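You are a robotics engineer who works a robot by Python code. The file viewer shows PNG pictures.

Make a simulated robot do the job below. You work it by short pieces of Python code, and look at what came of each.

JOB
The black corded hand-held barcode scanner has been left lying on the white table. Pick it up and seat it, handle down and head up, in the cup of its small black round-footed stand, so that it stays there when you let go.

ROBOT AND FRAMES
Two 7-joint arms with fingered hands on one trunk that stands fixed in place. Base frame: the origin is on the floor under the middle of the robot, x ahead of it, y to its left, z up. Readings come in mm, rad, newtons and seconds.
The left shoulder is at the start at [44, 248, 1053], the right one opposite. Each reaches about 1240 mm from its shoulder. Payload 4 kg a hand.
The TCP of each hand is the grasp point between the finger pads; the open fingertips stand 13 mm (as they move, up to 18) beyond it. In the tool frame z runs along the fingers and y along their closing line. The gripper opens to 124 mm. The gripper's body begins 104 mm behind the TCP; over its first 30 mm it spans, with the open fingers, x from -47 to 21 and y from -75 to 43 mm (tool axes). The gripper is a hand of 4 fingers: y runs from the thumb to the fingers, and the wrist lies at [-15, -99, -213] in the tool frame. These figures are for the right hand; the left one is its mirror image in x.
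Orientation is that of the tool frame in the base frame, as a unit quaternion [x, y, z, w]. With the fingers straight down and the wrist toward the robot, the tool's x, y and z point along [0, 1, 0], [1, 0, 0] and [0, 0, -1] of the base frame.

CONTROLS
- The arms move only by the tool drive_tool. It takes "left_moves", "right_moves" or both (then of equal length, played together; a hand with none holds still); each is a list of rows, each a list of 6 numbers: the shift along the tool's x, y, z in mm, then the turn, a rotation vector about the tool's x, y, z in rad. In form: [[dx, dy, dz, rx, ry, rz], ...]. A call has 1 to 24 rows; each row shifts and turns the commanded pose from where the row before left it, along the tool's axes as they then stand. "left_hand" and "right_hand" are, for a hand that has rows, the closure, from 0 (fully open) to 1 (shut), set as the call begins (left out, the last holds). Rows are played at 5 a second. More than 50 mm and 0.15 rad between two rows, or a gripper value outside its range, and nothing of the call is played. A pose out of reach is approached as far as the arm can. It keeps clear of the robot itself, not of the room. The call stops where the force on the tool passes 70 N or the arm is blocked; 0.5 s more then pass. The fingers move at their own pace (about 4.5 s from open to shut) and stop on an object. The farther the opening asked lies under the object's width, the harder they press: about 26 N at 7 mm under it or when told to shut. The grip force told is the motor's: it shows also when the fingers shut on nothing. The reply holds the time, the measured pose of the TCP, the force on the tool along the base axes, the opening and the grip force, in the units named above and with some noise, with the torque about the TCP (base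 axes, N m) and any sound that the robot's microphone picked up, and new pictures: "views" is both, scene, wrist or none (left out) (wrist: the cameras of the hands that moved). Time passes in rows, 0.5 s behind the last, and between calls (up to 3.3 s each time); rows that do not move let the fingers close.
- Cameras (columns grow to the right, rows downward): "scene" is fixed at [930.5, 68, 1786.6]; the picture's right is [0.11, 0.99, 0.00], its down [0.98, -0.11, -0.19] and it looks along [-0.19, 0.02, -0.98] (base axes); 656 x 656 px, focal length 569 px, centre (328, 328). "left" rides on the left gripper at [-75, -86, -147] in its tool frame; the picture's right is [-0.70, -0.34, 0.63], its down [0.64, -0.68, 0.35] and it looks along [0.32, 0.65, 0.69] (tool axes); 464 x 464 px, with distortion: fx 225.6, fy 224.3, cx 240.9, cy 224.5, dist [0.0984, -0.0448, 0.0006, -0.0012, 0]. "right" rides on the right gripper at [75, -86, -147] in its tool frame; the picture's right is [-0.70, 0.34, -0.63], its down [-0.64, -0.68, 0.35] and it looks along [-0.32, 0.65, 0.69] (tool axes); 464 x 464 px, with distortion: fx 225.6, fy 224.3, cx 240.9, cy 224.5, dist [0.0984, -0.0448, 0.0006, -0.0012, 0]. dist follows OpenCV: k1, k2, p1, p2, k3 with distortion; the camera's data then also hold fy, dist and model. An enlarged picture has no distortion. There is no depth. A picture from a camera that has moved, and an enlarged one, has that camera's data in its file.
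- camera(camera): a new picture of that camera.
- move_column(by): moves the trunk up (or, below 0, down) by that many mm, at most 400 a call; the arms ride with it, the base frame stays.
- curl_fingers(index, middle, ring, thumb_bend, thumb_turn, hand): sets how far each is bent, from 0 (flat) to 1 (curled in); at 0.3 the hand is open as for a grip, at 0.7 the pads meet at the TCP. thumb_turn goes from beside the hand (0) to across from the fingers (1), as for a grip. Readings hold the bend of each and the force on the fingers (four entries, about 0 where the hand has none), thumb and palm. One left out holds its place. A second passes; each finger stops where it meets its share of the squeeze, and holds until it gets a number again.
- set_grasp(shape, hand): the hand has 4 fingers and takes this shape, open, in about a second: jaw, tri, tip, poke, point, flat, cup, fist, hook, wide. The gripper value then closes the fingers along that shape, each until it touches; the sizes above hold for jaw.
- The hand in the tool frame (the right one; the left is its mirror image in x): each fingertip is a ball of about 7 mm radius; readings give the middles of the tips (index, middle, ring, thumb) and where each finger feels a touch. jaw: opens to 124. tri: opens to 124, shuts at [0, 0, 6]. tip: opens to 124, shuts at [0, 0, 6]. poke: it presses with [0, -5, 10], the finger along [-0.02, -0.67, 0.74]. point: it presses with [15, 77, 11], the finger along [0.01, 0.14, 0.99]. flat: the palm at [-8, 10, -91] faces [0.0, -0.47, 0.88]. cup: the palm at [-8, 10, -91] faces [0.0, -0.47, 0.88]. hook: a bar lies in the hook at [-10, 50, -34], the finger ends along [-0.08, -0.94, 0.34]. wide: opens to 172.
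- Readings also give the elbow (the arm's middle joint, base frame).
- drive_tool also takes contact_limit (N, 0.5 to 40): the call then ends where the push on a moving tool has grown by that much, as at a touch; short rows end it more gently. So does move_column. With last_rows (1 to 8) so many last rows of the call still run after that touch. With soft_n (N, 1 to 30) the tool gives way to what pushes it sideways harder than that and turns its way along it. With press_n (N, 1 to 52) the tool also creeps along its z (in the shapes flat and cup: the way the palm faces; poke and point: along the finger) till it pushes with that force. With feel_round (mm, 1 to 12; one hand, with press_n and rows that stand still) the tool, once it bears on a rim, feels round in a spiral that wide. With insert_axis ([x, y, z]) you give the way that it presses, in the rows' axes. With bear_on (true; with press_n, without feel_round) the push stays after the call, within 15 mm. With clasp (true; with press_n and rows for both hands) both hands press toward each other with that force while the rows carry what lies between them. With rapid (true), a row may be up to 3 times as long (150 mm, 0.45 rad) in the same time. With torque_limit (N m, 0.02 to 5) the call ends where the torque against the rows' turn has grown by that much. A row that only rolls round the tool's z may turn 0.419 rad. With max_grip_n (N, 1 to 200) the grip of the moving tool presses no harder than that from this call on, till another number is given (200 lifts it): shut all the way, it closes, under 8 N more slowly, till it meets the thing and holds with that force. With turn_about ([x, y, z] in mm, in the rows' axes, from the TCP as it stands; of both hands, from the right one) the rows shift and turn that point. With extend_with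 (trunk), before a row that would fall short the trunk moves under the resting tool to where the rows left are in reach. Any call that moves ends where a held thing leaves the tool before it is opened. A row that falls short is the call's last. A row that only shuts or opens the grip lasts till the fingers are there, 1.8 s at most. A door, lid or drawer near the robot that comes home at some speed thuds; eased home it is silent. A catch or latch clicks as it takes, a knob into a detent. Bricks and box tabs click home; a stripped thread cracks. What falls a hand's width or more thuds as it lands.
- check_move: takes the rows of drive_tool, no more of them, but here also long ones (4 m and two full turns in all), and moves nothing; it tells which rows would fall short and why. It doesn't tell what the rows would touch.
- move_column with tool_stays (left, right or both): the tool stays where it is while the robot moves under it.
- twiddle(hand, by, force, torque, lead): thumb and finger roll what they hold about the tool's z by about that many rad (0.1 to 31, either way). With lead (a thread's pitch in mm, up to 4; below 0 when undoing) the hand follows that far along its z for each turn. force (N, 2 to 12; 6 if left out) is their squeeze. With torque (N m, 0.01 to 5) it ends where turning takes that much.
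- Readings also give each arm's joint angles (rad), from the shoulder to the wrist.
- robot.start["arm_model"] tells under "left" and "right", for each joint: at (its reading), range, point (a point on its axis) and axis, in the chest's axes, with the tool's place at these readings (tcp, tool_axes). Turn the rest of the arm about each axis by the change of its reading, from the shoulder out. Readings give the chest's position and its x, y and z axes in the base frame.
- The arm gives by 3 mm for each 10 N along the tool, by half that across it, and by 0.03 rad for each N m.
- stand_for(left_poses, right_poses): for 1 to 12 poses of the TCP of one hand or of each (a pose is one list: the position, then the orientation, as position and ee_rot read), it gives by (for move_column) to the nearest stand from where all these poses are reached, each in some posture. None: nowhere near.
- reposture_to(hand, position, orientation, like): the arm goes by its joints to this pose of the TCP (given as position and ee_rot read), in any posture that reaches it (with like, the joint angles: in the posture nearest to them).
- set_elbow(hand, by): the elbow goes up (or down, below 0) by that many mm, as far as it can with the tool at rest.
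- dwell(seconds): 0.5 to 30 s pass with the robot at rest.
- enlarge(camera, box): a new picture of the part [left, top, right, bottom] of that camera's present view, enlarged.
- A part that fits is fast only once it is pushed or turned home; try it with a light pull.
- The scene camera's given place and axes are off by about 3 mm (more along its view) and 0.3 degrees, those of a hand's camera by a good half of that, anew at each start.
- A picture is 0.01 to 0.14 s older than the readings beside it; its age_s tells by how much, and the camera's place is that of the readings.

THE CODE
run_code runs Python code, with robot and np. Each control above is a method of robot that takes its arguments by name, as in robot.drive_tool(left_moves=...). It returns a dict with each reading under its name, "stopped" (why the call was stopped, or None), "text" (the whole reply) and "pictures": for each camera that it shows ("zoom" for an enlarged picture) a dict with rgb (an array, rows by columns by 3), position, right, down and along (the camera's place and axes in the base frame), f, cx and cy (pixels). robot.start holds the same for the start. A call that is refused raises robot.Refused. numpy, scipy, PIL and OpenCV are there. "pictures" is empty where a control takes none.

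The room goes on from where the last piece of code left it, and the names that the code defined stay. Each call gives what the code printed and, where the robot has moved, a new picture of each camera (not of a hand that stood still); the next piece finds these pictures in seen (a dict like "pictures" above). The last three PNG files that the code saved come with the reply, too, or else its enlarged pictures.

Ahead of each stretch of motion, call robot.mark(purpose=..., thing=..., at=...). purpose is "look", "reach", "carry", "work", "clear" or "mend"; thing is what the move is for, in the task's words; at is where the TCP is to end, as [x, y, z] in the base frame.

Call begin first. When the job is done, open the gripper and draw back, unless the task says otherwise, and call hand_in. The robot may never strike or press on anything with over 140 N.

Request:
begin()

```text
The code runs in /workdir/runs/start0.
clock: 0.0
left_position: [797.1, 415.4, 1064.9]
left_ee_rot: [0.707, 0.707, 0.0, -0.001]
left_ft_force: [0.2, 0.0, 0.4]
left_moment: [0.0, -0.01, 0.02]
left_grip_width: 123.9
left_gripper_force: 0.0
left_shape: jaw
left_bend: [0.3, 0.3, 0.3, 0.3, 0.98]
left_finger forces: [0.0, 0.0, 0.1, 0.0, 0.0, 0.1]
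left_fingertips: [[-7.9, 68.8, 4.7], [9.0, 68.7, 5.5], [26.1, 69.5, -0.4], [0.5, -68.3, 1.2]]
left_joint angles: [1.288, 0.688, -0.328, 1.712, 0.813, -1.923, 0.367]
left_elbow: [428.0, 567.1, 905.8]
right_position: [600.2, -199.4, 1085.1]
right_ee_rot: [0.707, 0.707, -0.001, -0.001]
right_ft_force: [0.1, -0.4, -0.3]
right_moment: [0.0, 0.03, -0.01]
right_grip_width: 123.8
right_gripper_force: 0.1
right_shape: jaw
right_bend: [0.3, 0.3, 0.3, 0.3, 0.98]
right_finger forces: [0.0, 0.0, 0.0, 0.1, 0.0, 0.0]
right_fingertips: [[7.7, 68.5, 4.0], [-8.8, 68.4, 4.7], [-25.9, 69.6, 0.5], [0.7, -69.1, 1.2]]
right_joint angles: [1.559, 0.771, -0.75, 2.208, 1.189, -2.018, 1.108]
right_elbow: [432.3, -594.0, 1010.0]
trunk travel left (down, up): [-217.0, 261.0]
chest position: [10.1, 0.4, 1056.2]
chest axes: [[0.9857, -0.0001, -0.1687], [0.0, 1.0, -0.0005], [0.1687, 0.0005, 0.9857]]
at 0 s; pictures: scene, right, left
```

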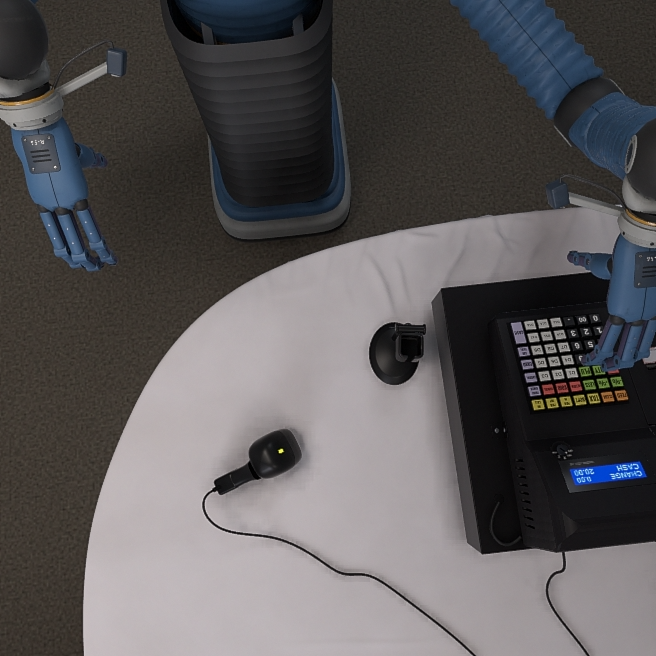

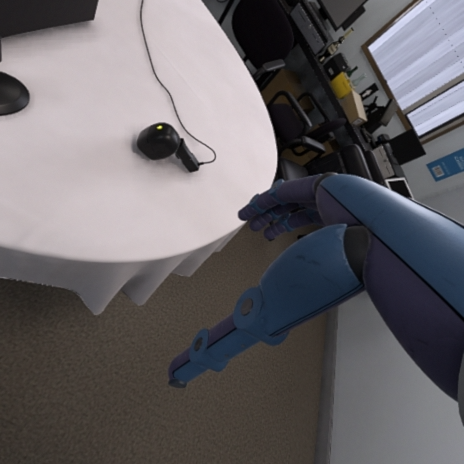

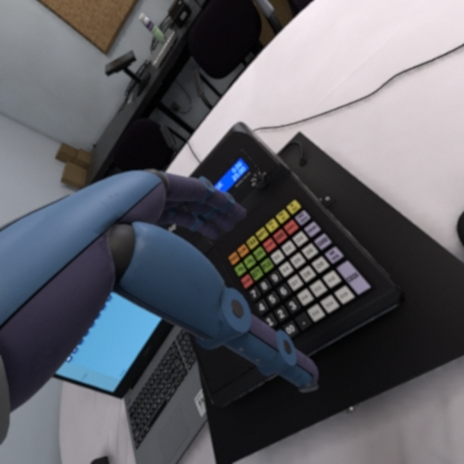

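```python
from PIL import Image
import json
def save(p,name,gamma=1.0):
    a=p['rgb'].astype(np.float32)/255
    Image.fromarray((np.clip(a**gamma,0,1)*255).astype(np.uint8)).save(name)
print(robot.start.keys())
print(robot.start['arm_model'])
S0=robot.start['pictures']
for k,v in S0.items(): print(k,{a:b for a,b in v.items() if a!='rgb'})
z1=robot.enlarge(camera='scene',box=[200,405,310,515])['pictures']['zoom']; save(z1,'a.png',0.55)
z2=robot.enlarge(camera='scene',box=[345,300,445,400])['pictures']['zoom']; save(z2,'b.png',0.55)
z3=robot.enlarge(camera='right',box=[125,105,215,195])['pictures']['zoom']; save(z3,'c.png',0.55)
for z in (z1,z2,z3): print(z['rgb'].shape,{a:b for a,b in z.items() if a!='rgb'})
```

```text
dict_keys(['stopped', 'text', 'clock', 'left_position', 'left_ee_rot', 'left_ft_force', 'left_moment', 'left_grip_width', 'left_gripper_force', 'left_shape', 'left_bend', 'left_finger forces', 'left_fingertips', 'left_joint angles', 'left_elbow', 'right_position', 'right_ee_rot', 'right_ft_force', 'right_moment', 'right_grip_width', 'right_gripper_force', 'right_shape', 'right_bend', 'right_finger forces', 'right_fingertips', 'right_joint angles', 'right_elbow', 'trunk travel left (down, up)', 'chest position', 'chest axes', 'pictures', 'arm_model'])
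{'left': {'at': [1.28823, 0.68801, -0.3283, 1.71287, 0.81315, -1.92283, 0.36652], 'range': [[-1.15192, 2.96706], [-0.40143, 2.56563], [-2.56563, 2.56563], [0.03491, 2.51327], [-2.86234, 2.86234], [-2.00713, 2.00713], [-3.00197, 3.00197]], 'point': [[33.7, 162.2, 1.3], [33.7, 247.5, 1.4], [149.6, 346.6, -31.5], [436.7, 568.7, -77.0], [519.1, 538.6, 54.3], [632.0, 428.7, 340.1], [672.2, 428.7, 302.6]], 'axis': [[0.0001, -1.0, -0.0005], [0.2733, -0.0005, 0.9619], [-0.743, -0.6352, 0.2108], [0.4901, -0.7309, -0.4749], [-0.3459, 0.337, -0.8757], [-0.2444, -0.9334, -0.2627], [-0.7311, -0.0006, 0.6823]], 'slides': [False, False, False, False, False, False, False], 'tcp': [766.5, 413.8, 147.3], 'tool_axes': [[-0.0002, 1.0, 0.0007], [0.9849, 0.0, 0.1733], [0.1733, 0.0007, -0.9849]]}, 'right': {'at': [1.55928, 0.77213, -0.74979, 2.20854, 1.18944, -2.01708, 1.10898], 'range': [[-1.15192, 2.96706], [-0.40143, 2.56563], [-2.56563, 2.56563], [0.03491, 2.51327], [-2.86234, 2.86234], [-2.00713, 2.00713], [-3.00197, 3.00197]], 'point': [[33.7, -163.3, 1.2], [33.7, -248.6, 1.1], [145.5, -357.4, 0.4], [423.8, -593.5, 25.4], [449.0, -479.4, 131.6], [435.5, -215.9, 323.7], [475.7, -215.9, 286.2]], 'axis': [[0.0001, -1.0, -0.0005], [-0.0058, 0.0005, -1.0], [0.7165, -0.6976, -0.0045], [-0.5066, -0.5247, 0.6842], [-0.0412, 0.8073, 0.5887], [0.6108, -0.4459, 0.6543], [0.7311, 0.0001, -0.6823]], 'slides': [False, False, False, False, False, False, False], 'tcp': [570.0, -200.8, 130.9], 'tool_axes': [[0.0002, 1.0, 0.0004], [0.9849, -0.0002, 0.1732], [0.1732, 0.0003, -0.9849]]}}
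scene {'position': array([ 930.5,   68. , 1786.6]), 'right': array([0.108 , 0.9942, 0.    ]), 'down': array([ 0.9761, -0.106 , -0.1896]), 'along': array([-0.1884,  0.0205, -0.9819]), 'f': 568.6, 'cx': 328.0, 'cy': 328.0, 'age_s': 0.019}
right {'position': array([ 514.3, -126. , 1231.7]), 'right': array([ 0.3375, -0.6962,  0.6336]), 'down': array([-0.6822, -0.6447, -0.3449]), 'along': array([ 0.6486, -0.3157, -0.6925]), 'f': 225.6, 'cx': 240.9, 'cy': 224.5, 'fy': 224.3, 'dist': array([ 0.0984, -0.0448,  0.0006, -0.0012,  0.    ]), 'model': 'radial', 'age_s': 0.048}
left {'position': array([ 712. ,  338.9, 1214.1]), 'right': array([-0.3363, -0.6968, -0.6336]), 'down': array([-0.6822,  0.6441, -0.3462]), 'along': array([ 0.6493,  0.3158, -0.6919]), 'f': 225.6, 'cx': 240.9, 'cy': 224.5, 'fy': 224.3, 'dist': array([ 0.0984, -0.0448,  0.0006, -0.0012,  0.    ]), 'model': 'radial', 'age_s': 0.014}
(656, 656, 3) {'position': array([ 930.5,   68. , 1786.6]), 'right': array([0.108 , 0.9942, 0.    ]), 'down': array([ 0.9761, -0.106 , -0.1896]), 'along': array([-0.1884,  0.0205, -0.9819]), 'f': 3390.7, 'cx': 763.3, 'cy': -459.2, 'age_s': 0.019}
(656, 656, 3) {'position': array([ 930.5,   68. , 1786.6]), 'right': array([0.108 , 0.9942, 0.    ]), 'down': array([ 0.9761, -0.106 , -0.1896]), 'along': array([-0.1884,  0.0205, -0.9819]), 'f': 3729.8, 'cx': -111.5, 'cy': 183.7, 'age_s': 0.019}
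(464, 464, 3) {'position': array([ 514.3, -126. , 1231.7]), 'right': array([ 0.3375, -0.6962,  0.6336]), 'down': array([-0.6822, -0.6447, -0.3449]), 'along': array([ 0.6486, -0.3157, -0.6925]), 'f': 1183.9, 'cx': 594.7, 'cy': 616.1, 'age_s': 0.048}
at 0 s; pictures: a.png, b.png, c.png
```

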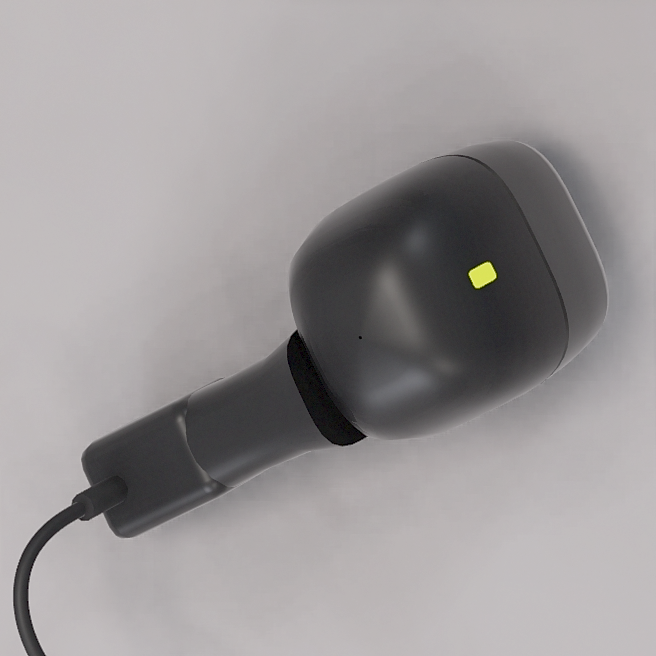

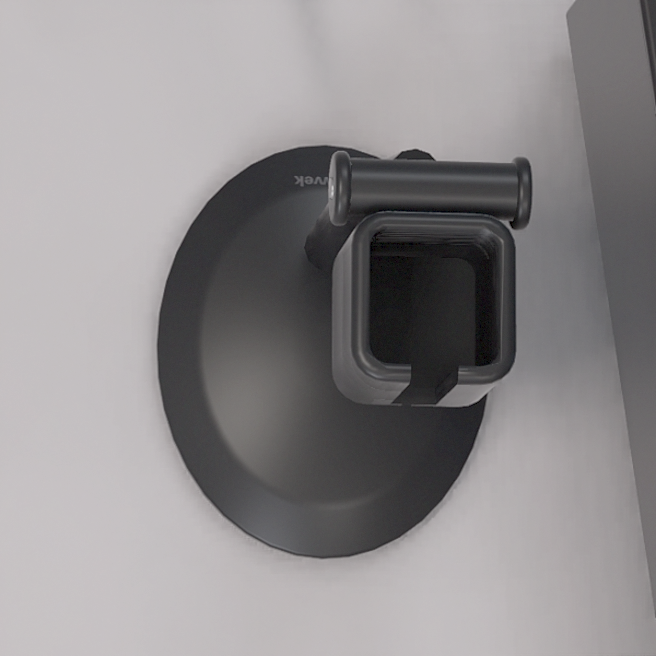

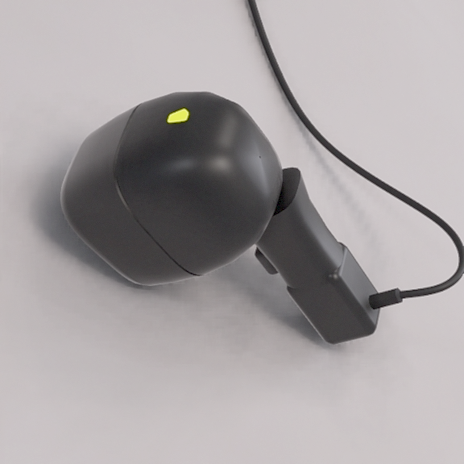

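```python
z4=robot.enlarge(camera='right',box=[0,20,110,130])['pictures']['zoom']; save(z4,'a.png',0.55)
z5=robot.enlarge(camera='left',box=[384,180,464,260])['pictures']['zoom']; save(z5,'b.png',0.55)
z6=robot.enlarge(camera='scene',box=[385,315,435,365])['pictures']['zoom']; save(z6,'c.png',0.4)
```

```text
at 0 s; pictures: a.png, b.png, c.png
```

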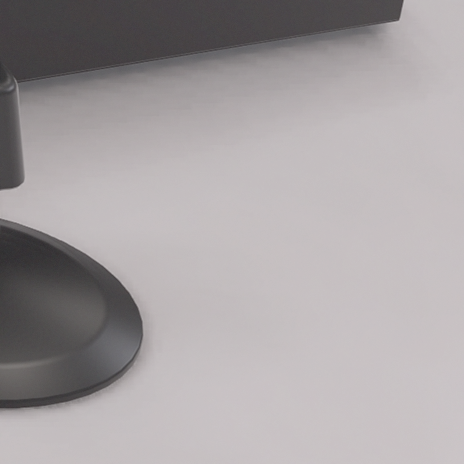

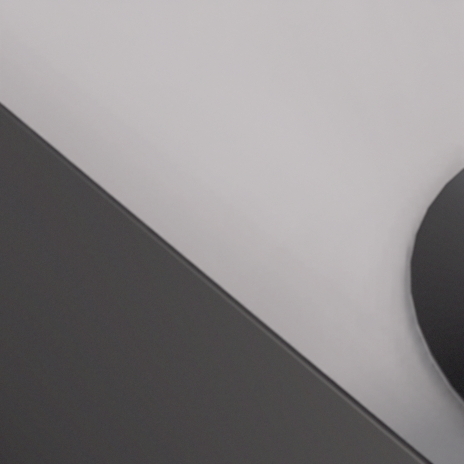

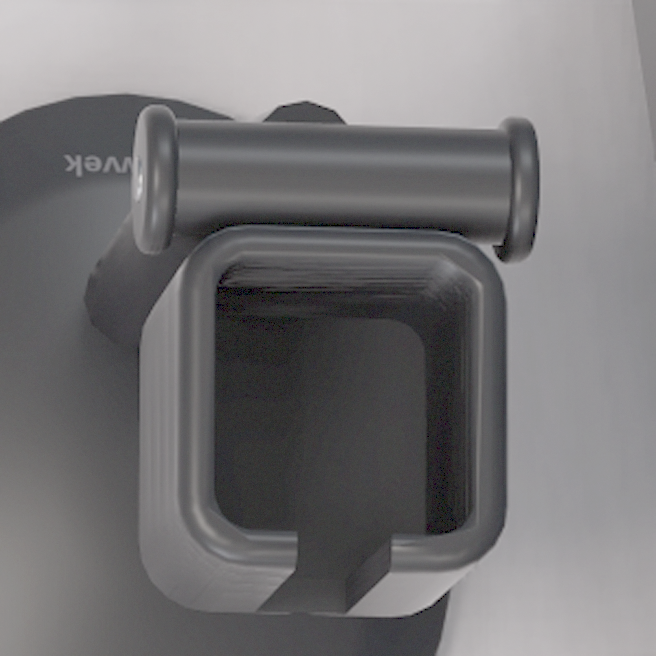

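```python
import cv2
from scipy.spatial.transform import Rotation as Rot
np.set_printoptions(precision=3,suppress=True,linewidth=150)
def ray(p,u,v):
    if p.get('dist') is not None:
        K=np.array([[p['f'],0,p['cx']],[0,p.get('fy',p['f']),p['cy']],[0,0,1]])
        x,y=cv2.undistortPoints(np.array([[[u,v]]],float),K,np.array(p['dist']))[0,0]
    else:
        x=(u-p['cx'])/p['f']; y=(v-p['cy'])/p.get('fy',p['f'])
    d=x*p['right']+y*p['down']+p['along']
    return np.array(p['position'],float),d/np.linalg.norm(d)
def proj(p,X):
    X=np.atleast_2d(X)-p['position']
    c=np.stack([X@p['right'],X@p['down'],X@p['along']],1)
    if p.get('dist') is not None:
        K=np.array([[p['f'],0,p['cx']],[0,p.get('fy',p['f']),p['cy']],[0,0,1]])
        return cv2.projectPoints(c,np.zeros(3),np.zeros(3),K,np.array(p['dist']))[0][:,0]
    return np.stack([c[:,0]/c[:,2]*p['f']+p['cx'],c[:,1]/c[:,2]*p.get('fy',p['f'])+p['cy']],1)
def tri(*obs):
    A=np.zeros((3,3));b=np.zeros(3);rs=[]
    for p,u,v in obs:
        o,d=ray(p,u,v);M=np.eye(3)-np.outer(d,d);A+=M;b+=M@o;rs.append((o,M))
    X=np.linalg.solve(A,b)
    return X,[round(float(np.linalg.norm(M@(X-o))),1) for o,M in rs]
def onz(p,u,v,z):
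    o,d=ray(p,u,v);return o+d*(z-o[2])/d[2]
for n,a,b in [('led',(482,275),(178,116)),('dot',(360,338),(260,157)),('relief',(84,507),(398,295)),('entry',(122,488),(374,301)),('corner',(188,394),(341,268))]:
    print(n,tri((z1,*a),(z3,*b)))
print('drawer corner',tri((S0['scene'],467,541),(z4,399,20)))
z7=robot.enlarge(camera='scene',box=[205,455,265,515])['pictures']['zoom']; save(z7,'a.png',0.45)
z8=robot.enlarge(camera='right',box=[165,130,215,180])['pictures']['zoom']; save(z8,'b.png',0.45)
z9=robot.enlarge(camera='scene',box=[180,290,546,656])['pictures']['zoom']; save(z9,'c.png',0.6)
```

```text
led (array([944.922, -15.697, 824.916]), [4.0, 4.0])
dot (array([957.981, -50.541, 829.796]), [4.3, 4.3])
relief (array([ 996.603, -137.067,  793.25 ]), [4.7, 4.7])
entry (array([ 993.575, -129.407,  780.681]), [5.7, 5.7])
corner (array([ 968.972, -105.784,  803.882]), [6.9, 6.9])
drawer corner (array([1131.296,  281.778,  760.601]), [4.9, 4.9])
at 0 s; pictures: a.png, b.png, c.png
```

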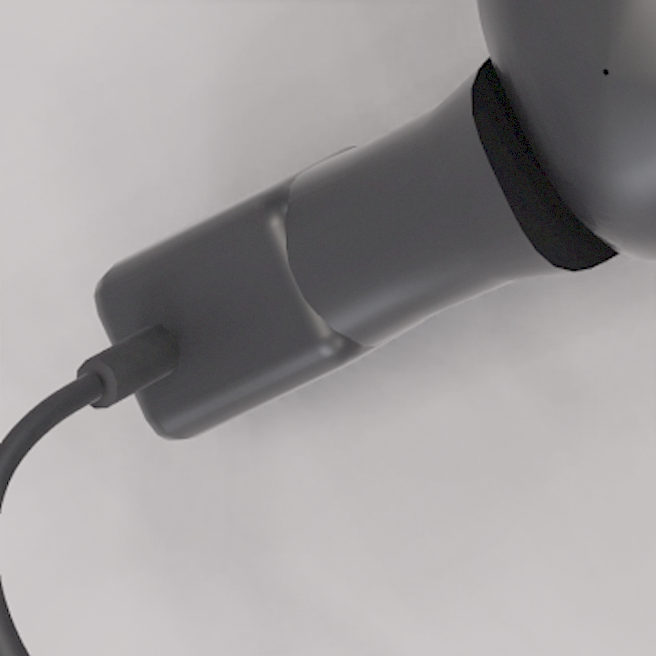

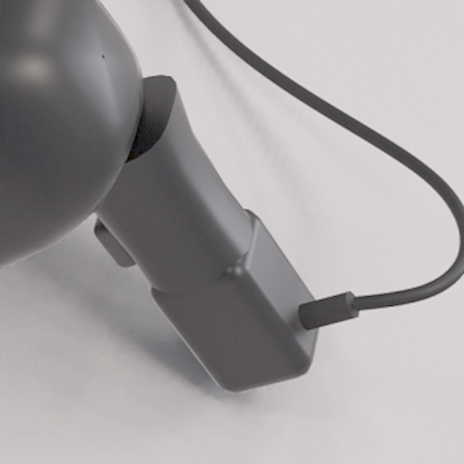

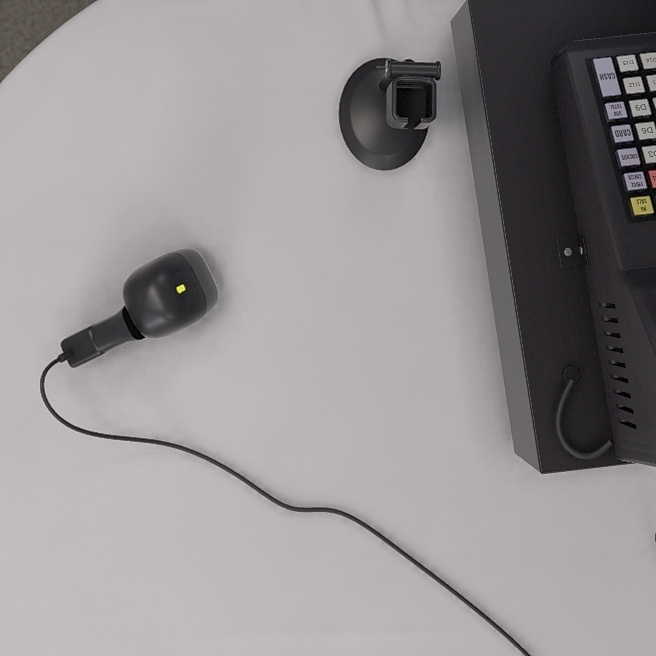

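```python
for n,a,b in [('dot',(605,72),(103,57)),('relief end',(95,385),(354,304)),('entry',(165,345),(303,317)),('top near',(277,215),(236,270)),('top far',(338,350),(250,213)),('bot near',(103,288),(306,368))]:
    print(n,tri((z7,*a),(z8,*b)))
from scipy.optimize import least_squares
AM=robot.start['arm_model']
def fk(hand,q,st=robot.start):
    m=AM[hand];R=np.eye(3);t=np.zeros(3);pts=[]
    for i in range(7):
        a=np.array(m['axis'][i]);p=np.array(m['point'][i]);pts.append(R@p+t)
        Ri=Rot.from_rotvec(a/np.linalg.norm(a)*(q[i]-m['at'][i])).as_matrix()
        t=t+R@(p-Ri@p);R=R@Ri
    C=np.array(st['chest axes']).T;c=np.array(st['chest position'])
    return C@(R@np.array(m['tcp'])+t)+c, C@R@np.array(m['tool_axes']).T,[C@p+c for p in pts]
print(fk('right',robot.start['right_joint angles']))
def ik(hand,P,R,q0,st=robot.start):
    rg=np.array(AM[hand]['range'])
    def f(q):
        p,r,_=fk(hand,q,st)
        return np.r_[p-P,300*Rot.from_matrix(r@R.T).as_rotvec(),0.5*(q-q0)]
    s=least_squares(f,np.clip(q0,rg[:,0]+1e-3,rg[:,1]-1e-3),bounds=(rg[:,0],rg[:,1]))
    return s.x,np.linalg.norm(s.fun[:6])
def frame(y,z):
    y=np.array(y,float);z=np.array(z,float);z/=np.linalg.norm(z);y-=z*(y@z);y/=np.linalg.norm(y)
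    return np.stack([np.cross(y,z),y,z],1)
q0=np.array(robot.start['right_joint angles'])
h=np.array([-0.39,0.92,0]);lat=np.array([0.92,0.39,0]);dn=np.array([0,0,-1.])
for t in (0,15,30,45,60):
    a=np.radians(t);R1=frame(lat,dn*np.cos(a)-h*np.sin(a))
    q1,e1=ik('right',np.array([950,-28,800.]),R1,q0)
    b=np.radians(58-t);R2=frame([0.11,0.99,0],dn*np.cos(b)+np.array([-0.99,0.11,0])*np.sin(b))
    q2,e2=ik('right',np.array([790,210,980.]),R2,q1)
    print(t,q1,round(e1,1),fk('right',q1)[2][3],'|',q2,round(e2,1),fk('right',q2)[2][3])
for z in (850,880,910): print(z,onz(z6,343,398,z))
print(onz(z2,325,352,757))
```

```text
dot (array([957.826, -50.6  , 829.728]), [4.3, 4.3])
relief end (array([ 996.813, -137.728,  793.895]), [4.8, 4.8])
entry (array([ 993.022, -129.593,  779.402]), [5.1, 5.1])
top near (array([ 974.695, -107.981,  791.893]), [4.6, 4.6])
top far (array([ 995.938, -100.046,  791.846]), [4.5, 4.5])
bot near (array([ 983.581, -139.815,  774.225]), [5.2, 5.2])
(array([ 594.165, -200.118, 1088.948]), array([[-0.   ,  1.   ,  0.004],
       [ 1.   ,  0.001, -0.001],
       [-0.001,  0.004, -1.   ]]), [array([  43.521, -162.903, 1051.779]), array([  43.504, -248.203, 1051.723]), array([ 153.702, -356.888, 1032.175]), array([ 432.499, -592.685, 1009.856]), array([ 475.243, -478.529, 1110.228]), array([ 494.287, -214.967, 1301.78 ]), array([ 527.553, -215.009, 1258.009])])
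0 [ 1.393  0.351 -1.062  1.306  0.888 -1.244  0.421] 0.0 [ 519.847 -397.2    901.287] | [ 1.53  -0.228 -0.535  0.536  1.692 -1.908 -0.206] 0.0 [ 541.809 -112.655  980.623]
15 [ 1.462  0.335 -1.209  1.339  0.732 -1.307  0.456] 0.0 [ 530.797 -386.633  928.759] | [ 1.509 -0.162 -0.636  0.751  1.631 -1.82  -0.259] 0.0 [ 546.844 -142.769  966.465]
30 [ 1.524  0.303 -1.358  1.354  0.585 -1.379  0.476] 0.0 [ 540.875 -369.136  953.042] | [ 1.501 -0.094 -0.729  0.95   1.553 -1.721 -0.305] 0.0 [ 551.236 -174.918  959.127]
45 [ 1.578  0.259 -1.511  1.351  0.451 -1.456  0.48 ] 0.0 [ 549.568 -346.076  973.849] | [ 1.506 -0.023 -0.825  1.137  1.463 -1.608 -0.337] 0.0 [ 554.847 -209.306  958.166]
60 [ 1.623  0.205 -1.668  1.33   0.331 -1.531  0.472] 0.0 [ 556.368 -318.683  990.487] | [ 1.528  0.053 -0.935  1.312  1.361 -1.477 -0.347] 0.0 [ 557.675 -246.283  965.909]
850 [795.036 222.237 850.   ]
880 [799.375 217.296 880.   ]
910 [803.714 212.356 910.   ]
[793.578 205.288 757.   ]
at 0 s; pictures: none, as the robot has not moved
```

```python
CAMP=np.array([75,-86,-147.])
Pst=np.array(robot.start['right_position']);Rst=Rot.from_quat(robot.start['right_ee_rot']).as_matrix()
c=S0['right']
CAMP=Rst.T@(c['position']-Pst);CAMR=Rst.T@np.stack([c['right'],c['down'],c['along']],1)
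print(CAMP,CAMR)
def simcam(P,R):
    d={k:v for k,v in S0['right'].items() if k!='rgb'};A=R@CAMR
    d.update(position=P+R@CAMP,right=A[:,0],down=A[:,1],along=A[:,2]);return d
def interp(P0,R0,P1,R1,s):
    return P0+(P1-P0)*s, R0@Rot.from_rotvec(Rot.from_matrix(R0.T@R1).as_rotvec()*s).as_matrix()
for t in (15,25,35):
    a=np.radians(t);R1=frame(lat,dn*np.cos(a)-h*np.sin(a));G=np.array([950,-28,800.]);P1=G-110*R1[:,2]
    print(t,P1)
    for s in (0.2,0.3,0.4,0.5,0.6,0.8,1):
        cm=simcam(*interp(Pst,Rst,P1,R1,s))
        print(s,cm['position'].round(),proj(cm,np.array([[800,215,880],[793,205,757],[950,-28,800],[990,-130,775]])).round().tolist())
```

```text
[  73.4    -86.314 -146.356] [[-0.696 -0.645 -0.316]
 [ 0.336 -0.681  0.651]
 [-0.635  0.347  0.691]]
15 [938.896  -1.806 906.257]
0.2 [ 575.  -86. 1191.] [[-19.0, 13.0], [-22.0, 87.0], [169.0, 155.0], [204.0, 187.0]]
0.3 [ 605.  -67. 1171.] [[-23.0, 11.0], [-29.0, 88.0], [173.0, 166.0], [208.0, 199.0]]
0.4 [ 635.  -47. 1151.] [[-28.0, 8.0], [-38.0, 90.0], [177.0, 178.0], [211.0, 212.0]]
0.5 [ 665.  -28. 1130.] [[-33.0, 8.0], [-50.0, 92.0], [179.0, 191.0], [213.0, 227.0]]
0.6 [ 695.   -9. 1110.] [[-33.0, 14.0], [-66.0, 94.0], [180.0, 205.0], [215.0, 243.0]]
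0.8 [ 756.   28. 1069.] [[144.0, 158.0], [-88.0, 108.0], [178.0, 241.0], [214.0, 284.0]]
1 [ 817.   65. 1029.] [[15619.0, 9522.0], [330.0, 250.0], [167.0, 294.0], [207.0, 340.0]]
25 [931.867  14.775 899.707]
0.2 [ 572.  -78. 1186.] [[-19.0, 4.0], [-27.0, 78.0], [168.0, 152.0], [202.0, 185.0]]
0.3 [ 601.  -55. 1164.] [[-20.0, -2.0], [-35.0, 75.0], [172.0, 162.0], [205.0, 197.0]]
0.4 [ 630.  -31. 1141.] [[-20.0, -7.0], [-45.0, 72.0], [175.0, 174.0], [207.0, 210.0]]
0.5 [ 658.   -9. 1118.] [[-17.0, -7.0], [-57.0, 70.0], [177.0, 186.0], [209.0, 224.0]]
0.6 [ 687.   14. 1094.] [[-2.0, 6.0], [-69.0, 69.0], [178.0, 201.0], [209.0, 241.0]]
0.8 [ 745.   57. 1048.] [[359.0, 331.0], [-47.0, 97.0], [177.0, 238.0], [206.0, 281.0]]
1 [ 802.   99. 1001.] [[82837.0, 65124.0], [1464.0, 665.0], [167.0, 294.0], [195.0, 336.0]]
35 [925.387  30.06  890.129]
0.2 [ 570.  -70. 1181.] [[-17.0, -5.0], [-31.0, 68.0], [167.0, 149.0], [200.0, 183.0]]
0.3 [ 597.  -43. 1155.] [[-14.0, -14.0], [-40.0, 60.0], [170.0, 158.0], [202.0, 194.0]]
0.4 [ 625.  -17. 1129.] [[-7.0, -18.0], [-50.0, 53.0], [173.0, 169.0], [204.0, 207.0]]
0.5 [ 652.    9. 1103.] [[9.0, -13.0], [-58.0, 48.0], [176.0, 182.0], [204.0, 221.0]]
0.6 [ 680.   34. 1076.] [[48.0, 19.0], [-61.0, 48.0], [177.0, 197.0], [203.0, 237.0]]
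0.8 [ 735.   83. 1022.] [[621.0, 659.0], [63.0, 128.0], [176.0, 235.0], [198.0, 277.0]]
1 [790. 129. 968.] [[563831.0, 626037.0], [5369.0, 2563.0], [167.0, 294.0], [183.0, 332.0]]
at 0 s; pictures: none, as the robot has not moved
```

```python
Ry=frame(lat,dn)
for P in ([660,-170,1060],[680,-160,1045],[700,-150,1030],[660,-150,1030],[660,-170,1020]):
    cm=simcam(np.array(P,float),Ry)
    print(P,cm['position'].round(),proj(cm,np.array([[800,215,880],[770,215,900],[793,205,757],[740,205,757],[950,-28,800],[990,-130,775]])).round().tolist())
```

```text
[660, -170, 1060] [ 552. -136. 1206.] [[94.0, 55.0], [76.0, 40.0], [81.0, 111.0], [49.0, 111.0], [208.0, 184.0], [233.0, 217.0]]
[680, -160, 1045] [ 572. -126. 1191.] [[86.0, 50.0], [66.0, 35.0], [74.0, 110.0], [39.0, 111.0], [208.0, 187.0], [233.0, 221.0]]
[700, -150, 1030] [ 592. -116. 1176.] [[77.0, 45.0], [54.0, 28.0], [65.0, 110.0], [28.0, 110.0], [208.0, 190.0], [234.0, 225.0]]
[660, -150, 1030] [ 552. -116. 1176.] [[105.0, 50.0], [87.0, 34.0], [89.0, 110.0], [57.0, 110.0], [219.0, 185.0], [244.0, 219.0]]
[660, -170, 1020] [ 552. -136. 1166.] [[99.0, 33.0], [80.0, 15.0], [84.0, 97.0], [51.0, 95.0], [217.0, 176.0], [242.0, 211.0]]
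at 0 s; pictures: none, as the robot has not moved
```

```python
last=robot.start
def pose(r=None):
    r=r or last
    return np.array(r['right_position'],float),Rot.from_quat(r['right_ee_rot']).as_matrix()
def rows_from(poses,P,R):
    rows=[]
    for P1,R1 in poses:
        rows.append(np.r_[R.T@(P1-P),Rot.from_matrix(R.T@R1).as_rotvec()].tolist());P,R=P1,R1
    return rows
def line(P0,R0,P1,R1,mm=30,rad=0.1):
    n=int(max(1,np.ceil(np.linalg.norm(P1-P0)/mm),np.ceil(Rot.from_matrix(R0.T@R1).magnitude()/rad)))
    return [interp(P0,R0,P1,R1,(i+1)/n) for i in range(n)]
def show(r):
    print('stopped:',r['stopped'])
    print('\n'.join(l for l in r['text'].split('\n') if not l.startswith('left_')))
def go(P1,R1,mm=30,rad=0.1,**kw):
    global last
    P,R=pose()
    last=robot.drive_tool(right_moves=rows_from(line(P,R,np.array(P1,float),R1,mm,rad),P,R),**kw)
    show(last);return last
def zoom(cam,box): return robot.enlarge(camera=cam,box=[int(b) for b in box])['pictures']['zoom']
robot.mark(purpose='reach',thing='barcode scanner',at=[950,-28,800])
r1=go([685,-155,1045],Ry)
y1=zoom('right',[25,10,155,140]);save(y1,'a.png',0.5)
y2=zoom('right',[50,15,120,85]);save(y2,'b.png',0.45)
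y3=zoom('right',[175,155,260,240]);save(y3,'c.png',0.5)
```

```text
stopped: None
clock: 2.3
right_position: [684.3, -156.5, 1047.3]
right_ee_rot: [0.553, 0.833, 0.0, 0.003]
right_ft_force: [1.0, 0.3, 0.2]
right_moment: [-0.02, 0.01, 0.03]
right_grip_width: 123.8
right_gripper_force: 0.1
right_shape: jaw
right_bend: [0.3, 0.3, 0.3, 0.3, 0.98]
right_finger forces: [0.0, 0.1, 0.0, 0.0, 0.1, 0.0]
right_fingertips: [[7.7, 68.5, 4.0], [-8.8, 68.4, 4.7], [-25.9, 69.6, 0.5], [0.7, -69.1, 1.2]]
right_joint angles: [1.566, 0.763, -0.895, 2.039, 1.227, -1.658, 0.714]
right_elbow: [440.4, -587.5, 1010.6]
right joints allow a turn about the tool's z of: [2.618, -3.491]
trunk travel left (down, up): [-217.0, 261.0]
chest position: [10.2, 0.5, 1056.3]
chest axes: [[0.9857, 0.0, -0.1687], [-0.0001, 1.0, -0.0005], [0.1687, 0.0005, 0.9857]]
at 2 s; pictures: scene, right, a.png, b.png, c.png
```

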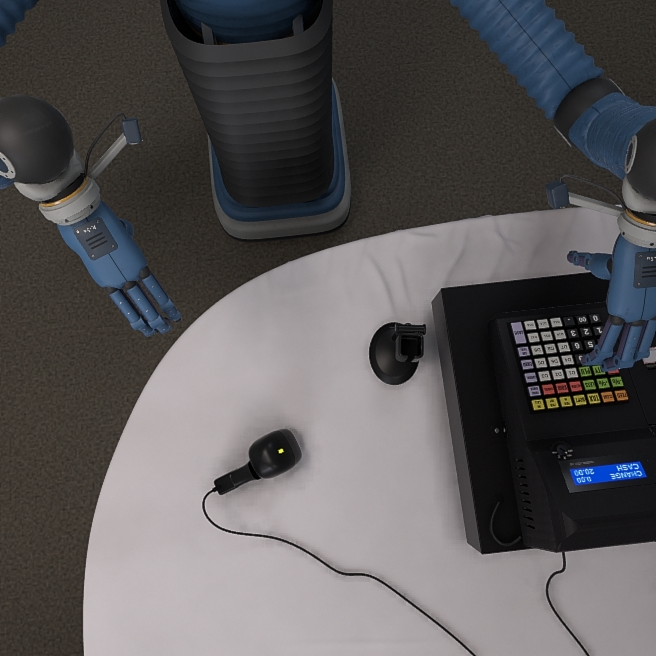

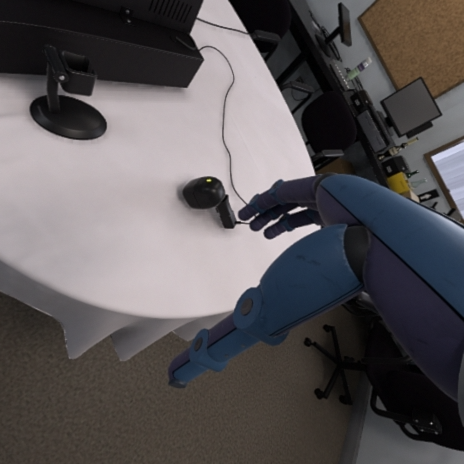

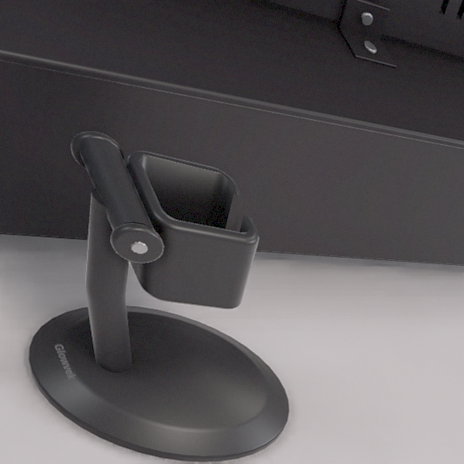

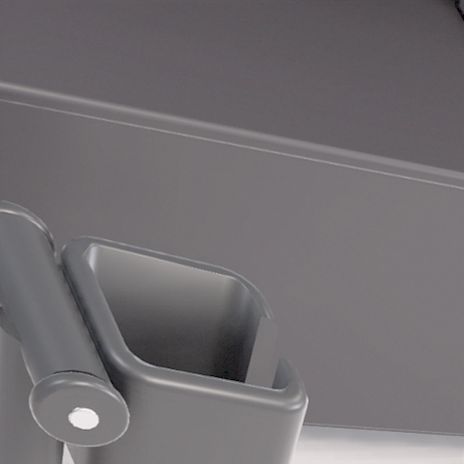

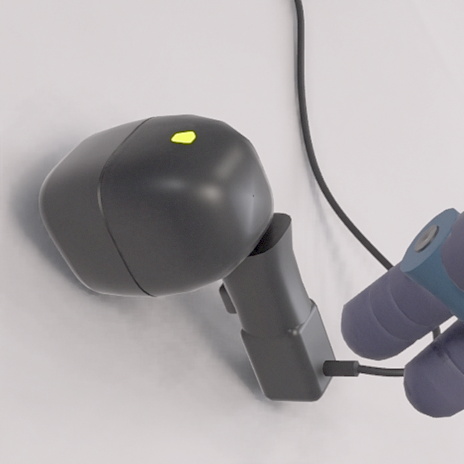

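```python
def save2(p,name,gamma=0.5,k=2,pts=None,lines=None,lo=0,hi=1):
    a=(p['rgb'].astype(np.float32)/255)**gamma
    a=(np.clip((a-lo)/(hi-lo),0,1)*255).astype(np.uint8)
    a=cv2.resize(a,None,fx=k,fy=k,interpolation=cv2.INTER_CUBIC)
    if pts is not None:
        for u,v in proj(p,np.array(pts)): cv2.circle(a,(int(u*k),int(v*k)),3,(255,0,0),-1)
    for L in lines or []:
        cv2.polylines(a,[(proj(p,np.array(L))*k*16).astype(np.int32)],False,(0,255,0),1,cv2.LINE_AA,4)
    Image.fromarray(a).save(name)
y4=zoom('right',[38,38,104,104]);save2(y4,'a.png',0.45,hi=0.75)
y5=zoom('right',[203,188,251,236]);save2(y5,'b.png',0.45)
print('screw',tri((z6,138,186),(y2,83,418)),tri((z6,138,186),(y1,140,247)))
print('dot',tri((z7,605,72),(y3,254,197)),tri((z8,103,57),(y3,254,197)))
print('led',tri((z1,482,275),(y3,184,137)))
```

```text
screw (array([764.773, 200.036, 846.023]), [0.6, 0.6]) (array([764.943, 199.895, 846.747]), [0.7, 0.7])
dot (array([957.46 , -49.022, 830.464]), [2.8, 2.8]) (array([915.825, -60.443, 870.013]), [1.4, 1.4])
led (array([944.441, -13.938, 825.828]), [2.3, 2.3])
at 2 s; pictures: a.png, b.png
```

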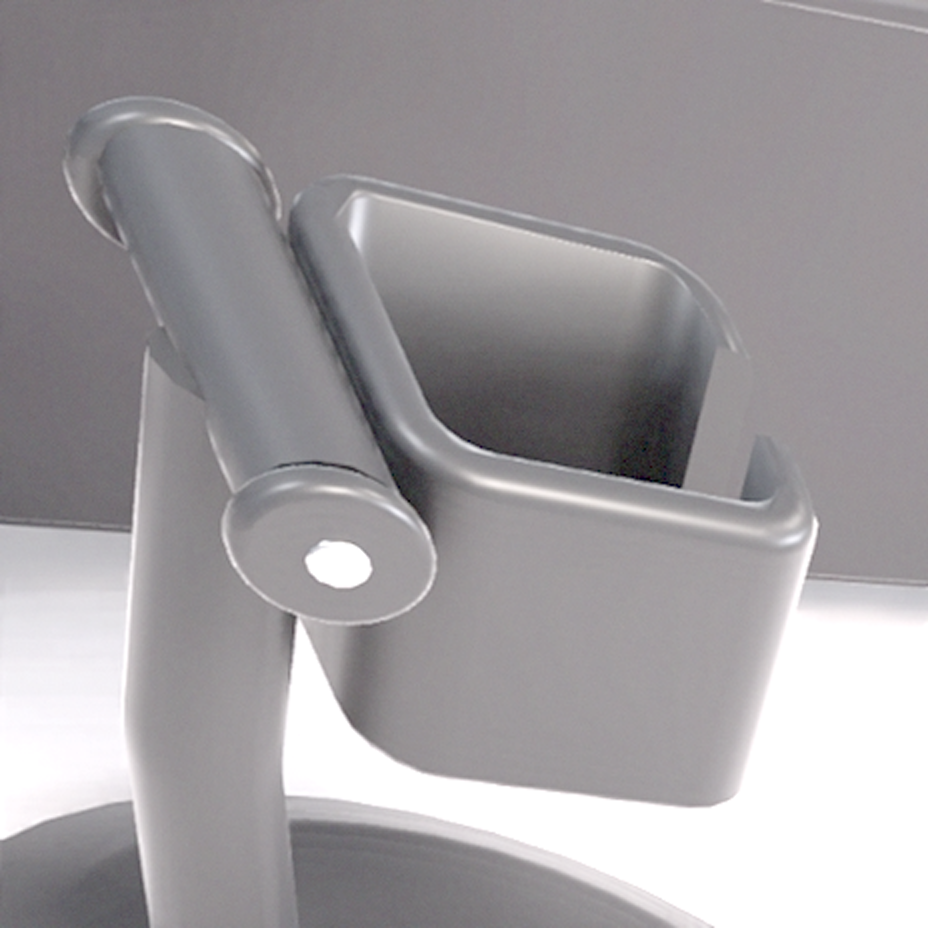

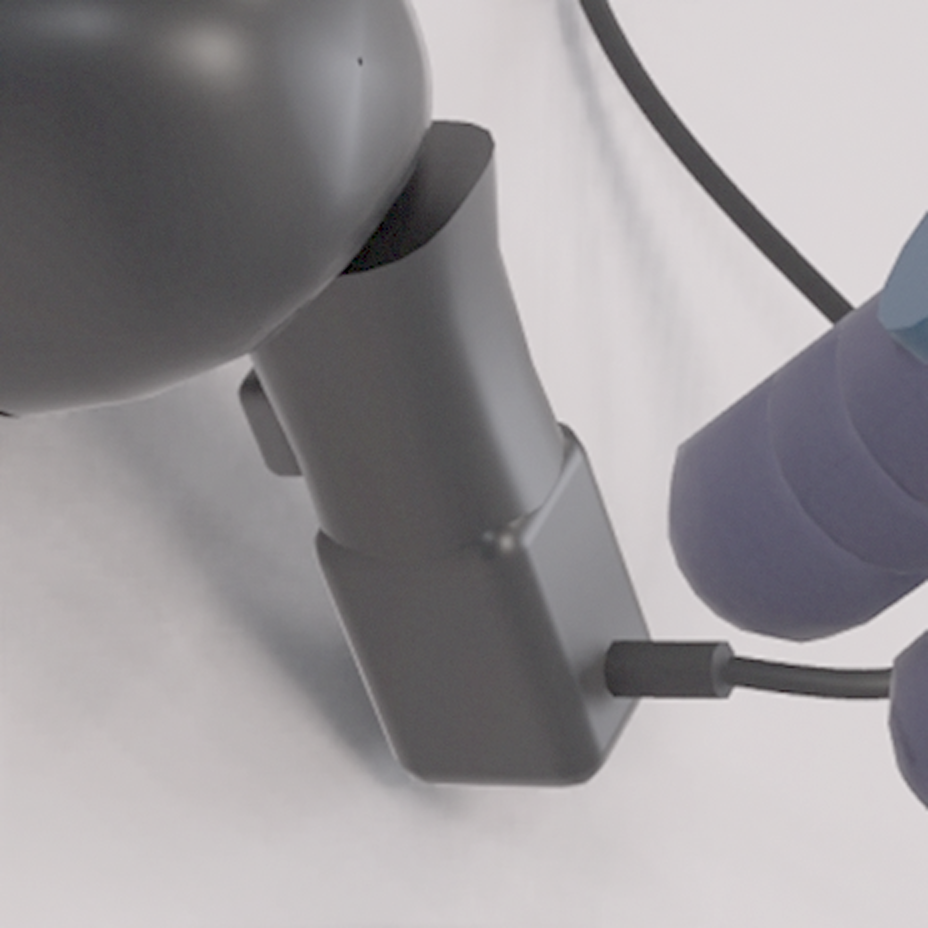

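```python
for n,a,b in [('slot+ in',(391,533),(718,348)),('slot+ out',(391,570),(750,362)),('slot- in',(298,530),(755,437)),('--',(210,250),(435,460)),('-+',(478,258),(325,195)),('+-',(208,540),(790,515)),('++',(475,545),(685,268))]:
    print(n,tri((z6,*a),(y4,b[0]/2,b[1]/2)))
from scipy.spatial import ConvexHull
def rrect(a,b,r,z,n=8):
    out=[]
    for k,(sx,sy) in enumerate([(1,1),(-1,1),(-1,-1),(1,-1)]):
        for t in np.linspace(k*np.pi/2,(k+1)*np.pi/2,n): out.append([sx*(a-r)+r*np.cos(t),sy*(b-r)+r*np.sin(t),z])
    return np.array(out)
def rbox(a,b,r,z0,z1,e):
    L=[]
    for t in np.linspace(0,np.pi/2,5):
        d=e*(1-np.cos(t));L+= [rrect(a-d,b-d,max(r-d,0.01),z1-e+e*np.sin(t)),rrect(a-d,b-d,max(r-d,0.01),z0+e-e*np.sin(t))]
    return np.vstack(L)
def silres(p,X,uv):
    H=ConvexHull(proj(p,X));d=(np.array(uv,float)@H.equations[:,:2].T+H.equations[:,2]).max(1)
    return d*((X.mean(0)-p['position'])@p['along'])/p['f']
def hull3(p,X):
    v=ConvexHull(proj(p,X)).vertices;return X[np.r_[v,v[0]]]
def ypr(y,p,r): return Rot.from_euler('ZYX',[y,p,r],degrees=True).as_matrix()
cup_obs=[(z6,np.array([(140,350),(139,450),(140,560),(155,595),(200,612),(250,613),(400,617),(440,602),(480,567),(505,520),(506,420),(507,310),(495,262),(455,233),(380,227),(300,225),(235,226),(160,293),(185,262)])),
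         (y4,np.array([(293,205),(340,174),(400,184),(520,213),(640,243),(700,280),(735,335),(815,530),(790,630),(760,720),(738,790),(700,806),(560,790),(440,775),(360,735),(320,665)])/2)]
def cupX(x): return rbox(x[6],x[7],x[8],-x[9],0,2.0)@ypr(*x[3:6]).T+x[:3]
def f(x): 
    X=cupX(x);return np.concatenate([silres(p,X,uv) for p,uv in cup_obs]+[[x[5]*0.5]])
s=least_squares(f,[795,222,850,-7,0,0,21,20,8,35],diff_step=None,x_scale=1.0);xc=s.x;print(xc,np.abs(s.fun).max(),s.fun.std())
print(ypr(*xc[3:6]))
foot_obs=[(z7,np.array([(95,295),(105,270),(160,240),(230,205),(280,182),(110,340),(150,425),(178,438),(240,412),(300,383),(355,358)])),
 (z8,np.array([(152,293),(180,333),(215,381),(235,392),(270,384),(306,372),(316,340),(312,298),(285,257),(255,215)])),
 (y5,np.array([(316,545),(355,650),(398,760),(425,783),(500,785),(580,784),(605,760),(635,705),(645,625),(615,535),(582,445),(568,426)])/2)]
def footX(x): return rbox(x[6],x[7],x[8],0,x[9],x[8])@ypr(*x[3:6]).T+x[:3]
def f(x): 
    X=footX(x);return np.concatenate([silres(p,X+(x[10]*np.array([0.2,-0.98,0]) if p is z7 else (x[11]*np.array([0.2,-0.98,0]) if p is z8 else 0)),uv) for p,uv in foot_obs]+[[x[5]*0.1,(x[8]-3)*0.5]])
s=least_squares(f,[993,-130,760,113,60,0,15,13,3,40,0,0]);xf=s.x;print(xf,np.abs(s.fun).max(),s.fun.std())
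print(ypr(*xf[3:6]),footX(xf)[:,2].min())
save2(y4,'a.png',0.45,hi=0.75,lines=[hull3(y4,cupX(xc))]);save2(y5,'b.png',0.45,lines=[hull3(y5,footX(xf))])
```

```text
slot+ in (array([814.653, 223.814, 857.483]), [1.2, 1.2])
slot+ out (array([818.883, 223.657, 855.905]), [0.9, 0.9])
slot- in (array([812.984, 212.276, 856.901]), [1.3, 1.3])
-- (array([775.966, 206.383, 855.33 ]), [1.1, 1.1])
-+ (array([780.912, 239.826, 856.035]), [1.3, 1.3])
+- (array([812.369, 201.522, 856.307]), [0.5, 0.5])
++ (array([816.916, 234.499, 857.344]), [0.7, 0.7])
[796.697 220.425 856.693  -7.891   0.476   0.218  22.17   20.941   8.038  44.749] 1.7787917253044787 0.695638840729916
[[ 0.99   0.137  0.008]
 [-0.137  0.991 -0.005]
 [-0.008  0.004  1.   ]]
[ 993.208 -132.971  761.448  113.659   60.143    4.74    15.085   14.36     3.863   43.665   -6.146    3.66 ] 0.5991975496613993 0.24820335017272974
[[-0.2   -0.942 -0.271]
 [ 0.456 -0.334  0.825]
 [-0.867  0.041  0.496]] 749.3714730678774
at 2 s; pictures: a.png, b.png
```

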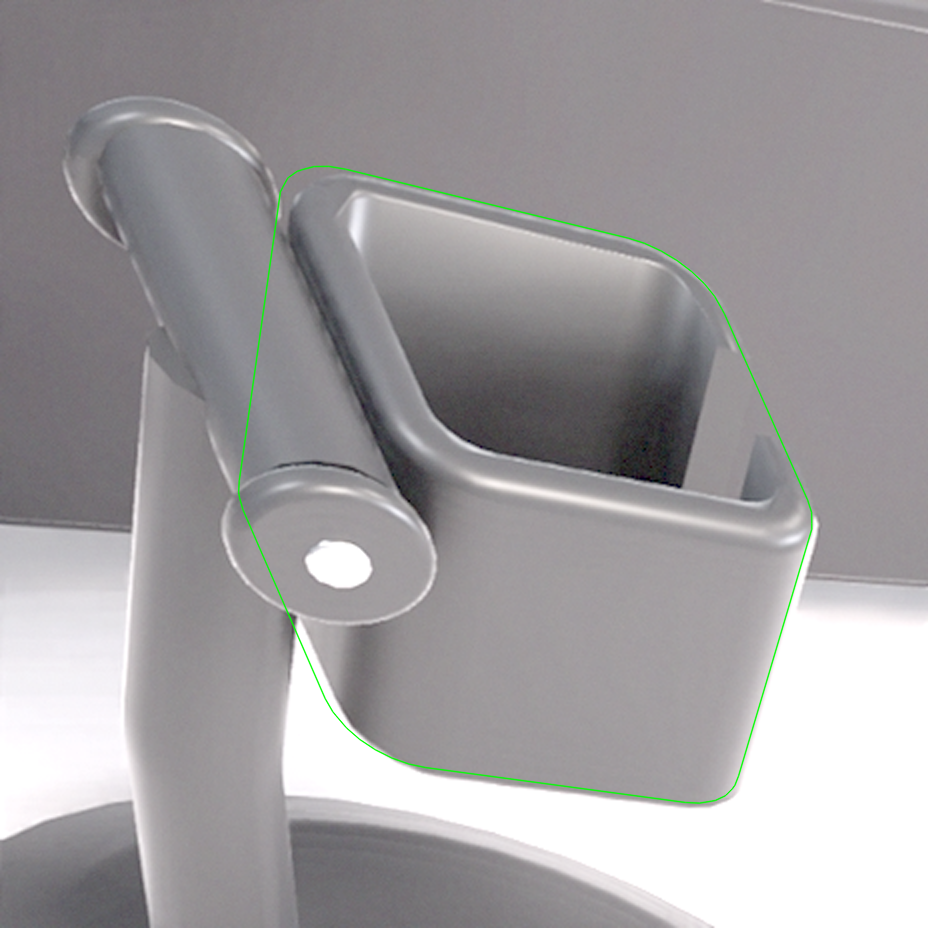

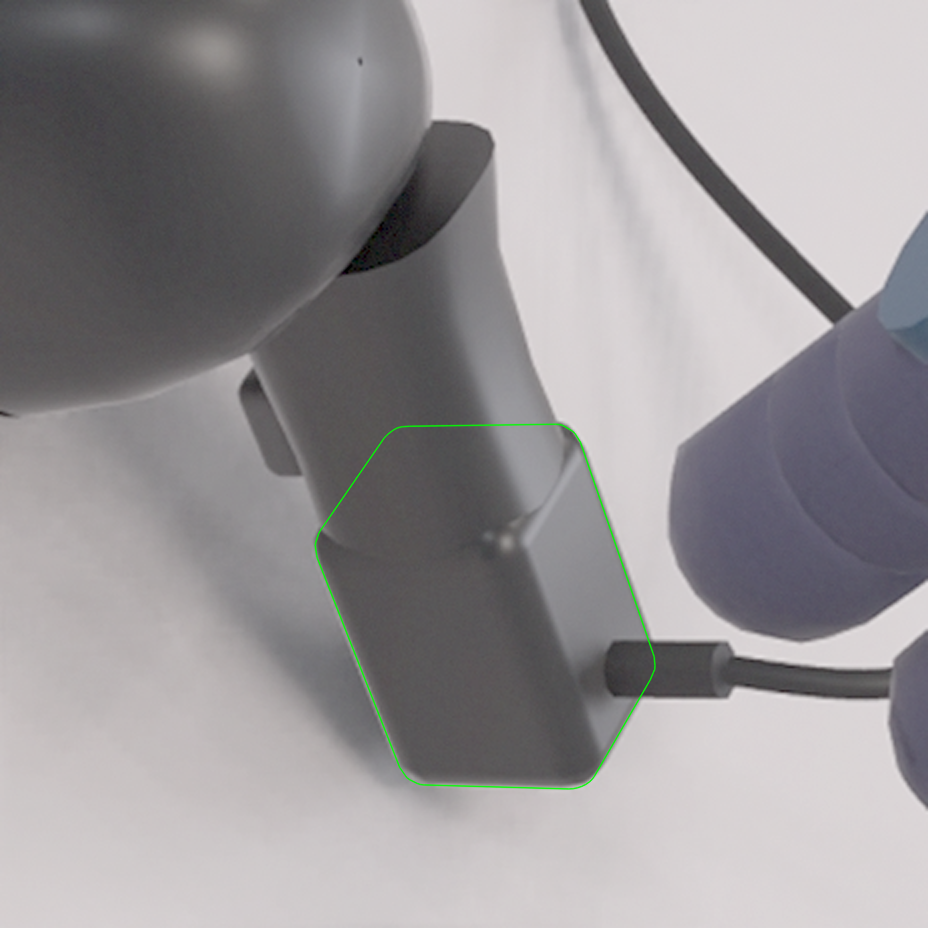

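```python
for n,uv,z,p in [('led',(482,275),825.5,z1),('dot',(605,72),830,z7),('entry',(165,345),779.4,z7),('relief',(95,385),794,z7)]: print(n,onz(p,*uv,z))
head_obs=[(z1,np.array([(292,312),(290,280),(302,243),(330,212),(380,181),(440,156),(490,142),(520,141),(545,160),(575,212),(603,270),(608,305),(595,340),(550,377),(500,406),(450,428),(400,439),(372,435),(340,405),(310,355)])),
(z3,np.array([(283,180),(272,145),(245,110),(210,92),(175,93),(140,105),(100,128),(80,150),(61,195),(70,225),(100,258),(135,284),(165,284),(200,275),(240,255),(272,220)])),
(y3,np.array([(273,210),(262,165),(245,135),(215,119),(180,115),(148,118),(100,131),(70,152),(45,180),(39,205),(55,245),(82,285),(110,295),(157,296),(200,288),(225,275),(260,240)]))]
uu,vv=np.meshgrid(np.linspace(-np.pi/2,np.pi/2,41),np.linspace(0,2*np.pi,65)[:-1])
sp=lambda x,e:np.sign(x)*np.abs(x)**e
def headL(x):
    a,b,c,e1,e2,e3,t1,t2=x[6:14]
    e=np.where(uu>0,e3,e1)
    s=sp(np.sin(uu),e);r=sp(np.cos(uu),e)
    return np.stack([a*s,b*r*sp(np.cos(vv),e2)*(1+t1*s),c*r*sp(np.sin(vv),e2)*(1+t2*s)],-1).reshape(-1,3)
def headR(x): return Rot.from_euler('ZXY',[x[3],x[5],x[4]],degrees=True).as_matrix()
def headX(x): return headL(x)@headR(x).T+x[:3]
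off={id(z1):-6.1*np.array([0.2,-0.98,0]),id(z3):3.6*np.array([0.2,-0.98,0]),id(y3):0}
x0=np.array([948,-22,795,110,50,0,45,37,32,0.8,0.7,0.4,0,0])
def f(x):
    X=headX(x);return np.concatenate([silres(p,X+off[id(p)],uv) for p,uv in head_obs]+[(x-x0)*np.array([0,0,0,.1,0.02,.2,0,0,0,1,1,1,2,2])])
s=least_squares(f,x0);xh=s.x;print(xh,np.abs(s.fun).max(),s.fun.std())
X=headX(xh);print(X[:,2].min(),X[:,2].max())
save2(z1,'a.png',0.45,k=1,lines=[hull3(z1,X+off[id(z1)])]);save2(y3,'b.png',0.45,lines=[hull3(y3,X)],pts=[xh[:3]+headR(xh)[:,1]*xh[7]])
```

```text
led [943.652 -11.798 825.5  ]
dot [956.668 -46.373 830.   ]
entry [ 992.115 -124.481  779.4  ]
relief [ 996.003 -132.847  794.   ]
[948.521 -31.795 789.441 109.453  63.465   1.585  49.352  35.735  33.437   0.816   0.569   0.554  -0.      0.003] 1.1220172364918455 0.377950132909986
738.2242715469113 837.7173399705865
at 2 s; pictures: a.png, b.png
```

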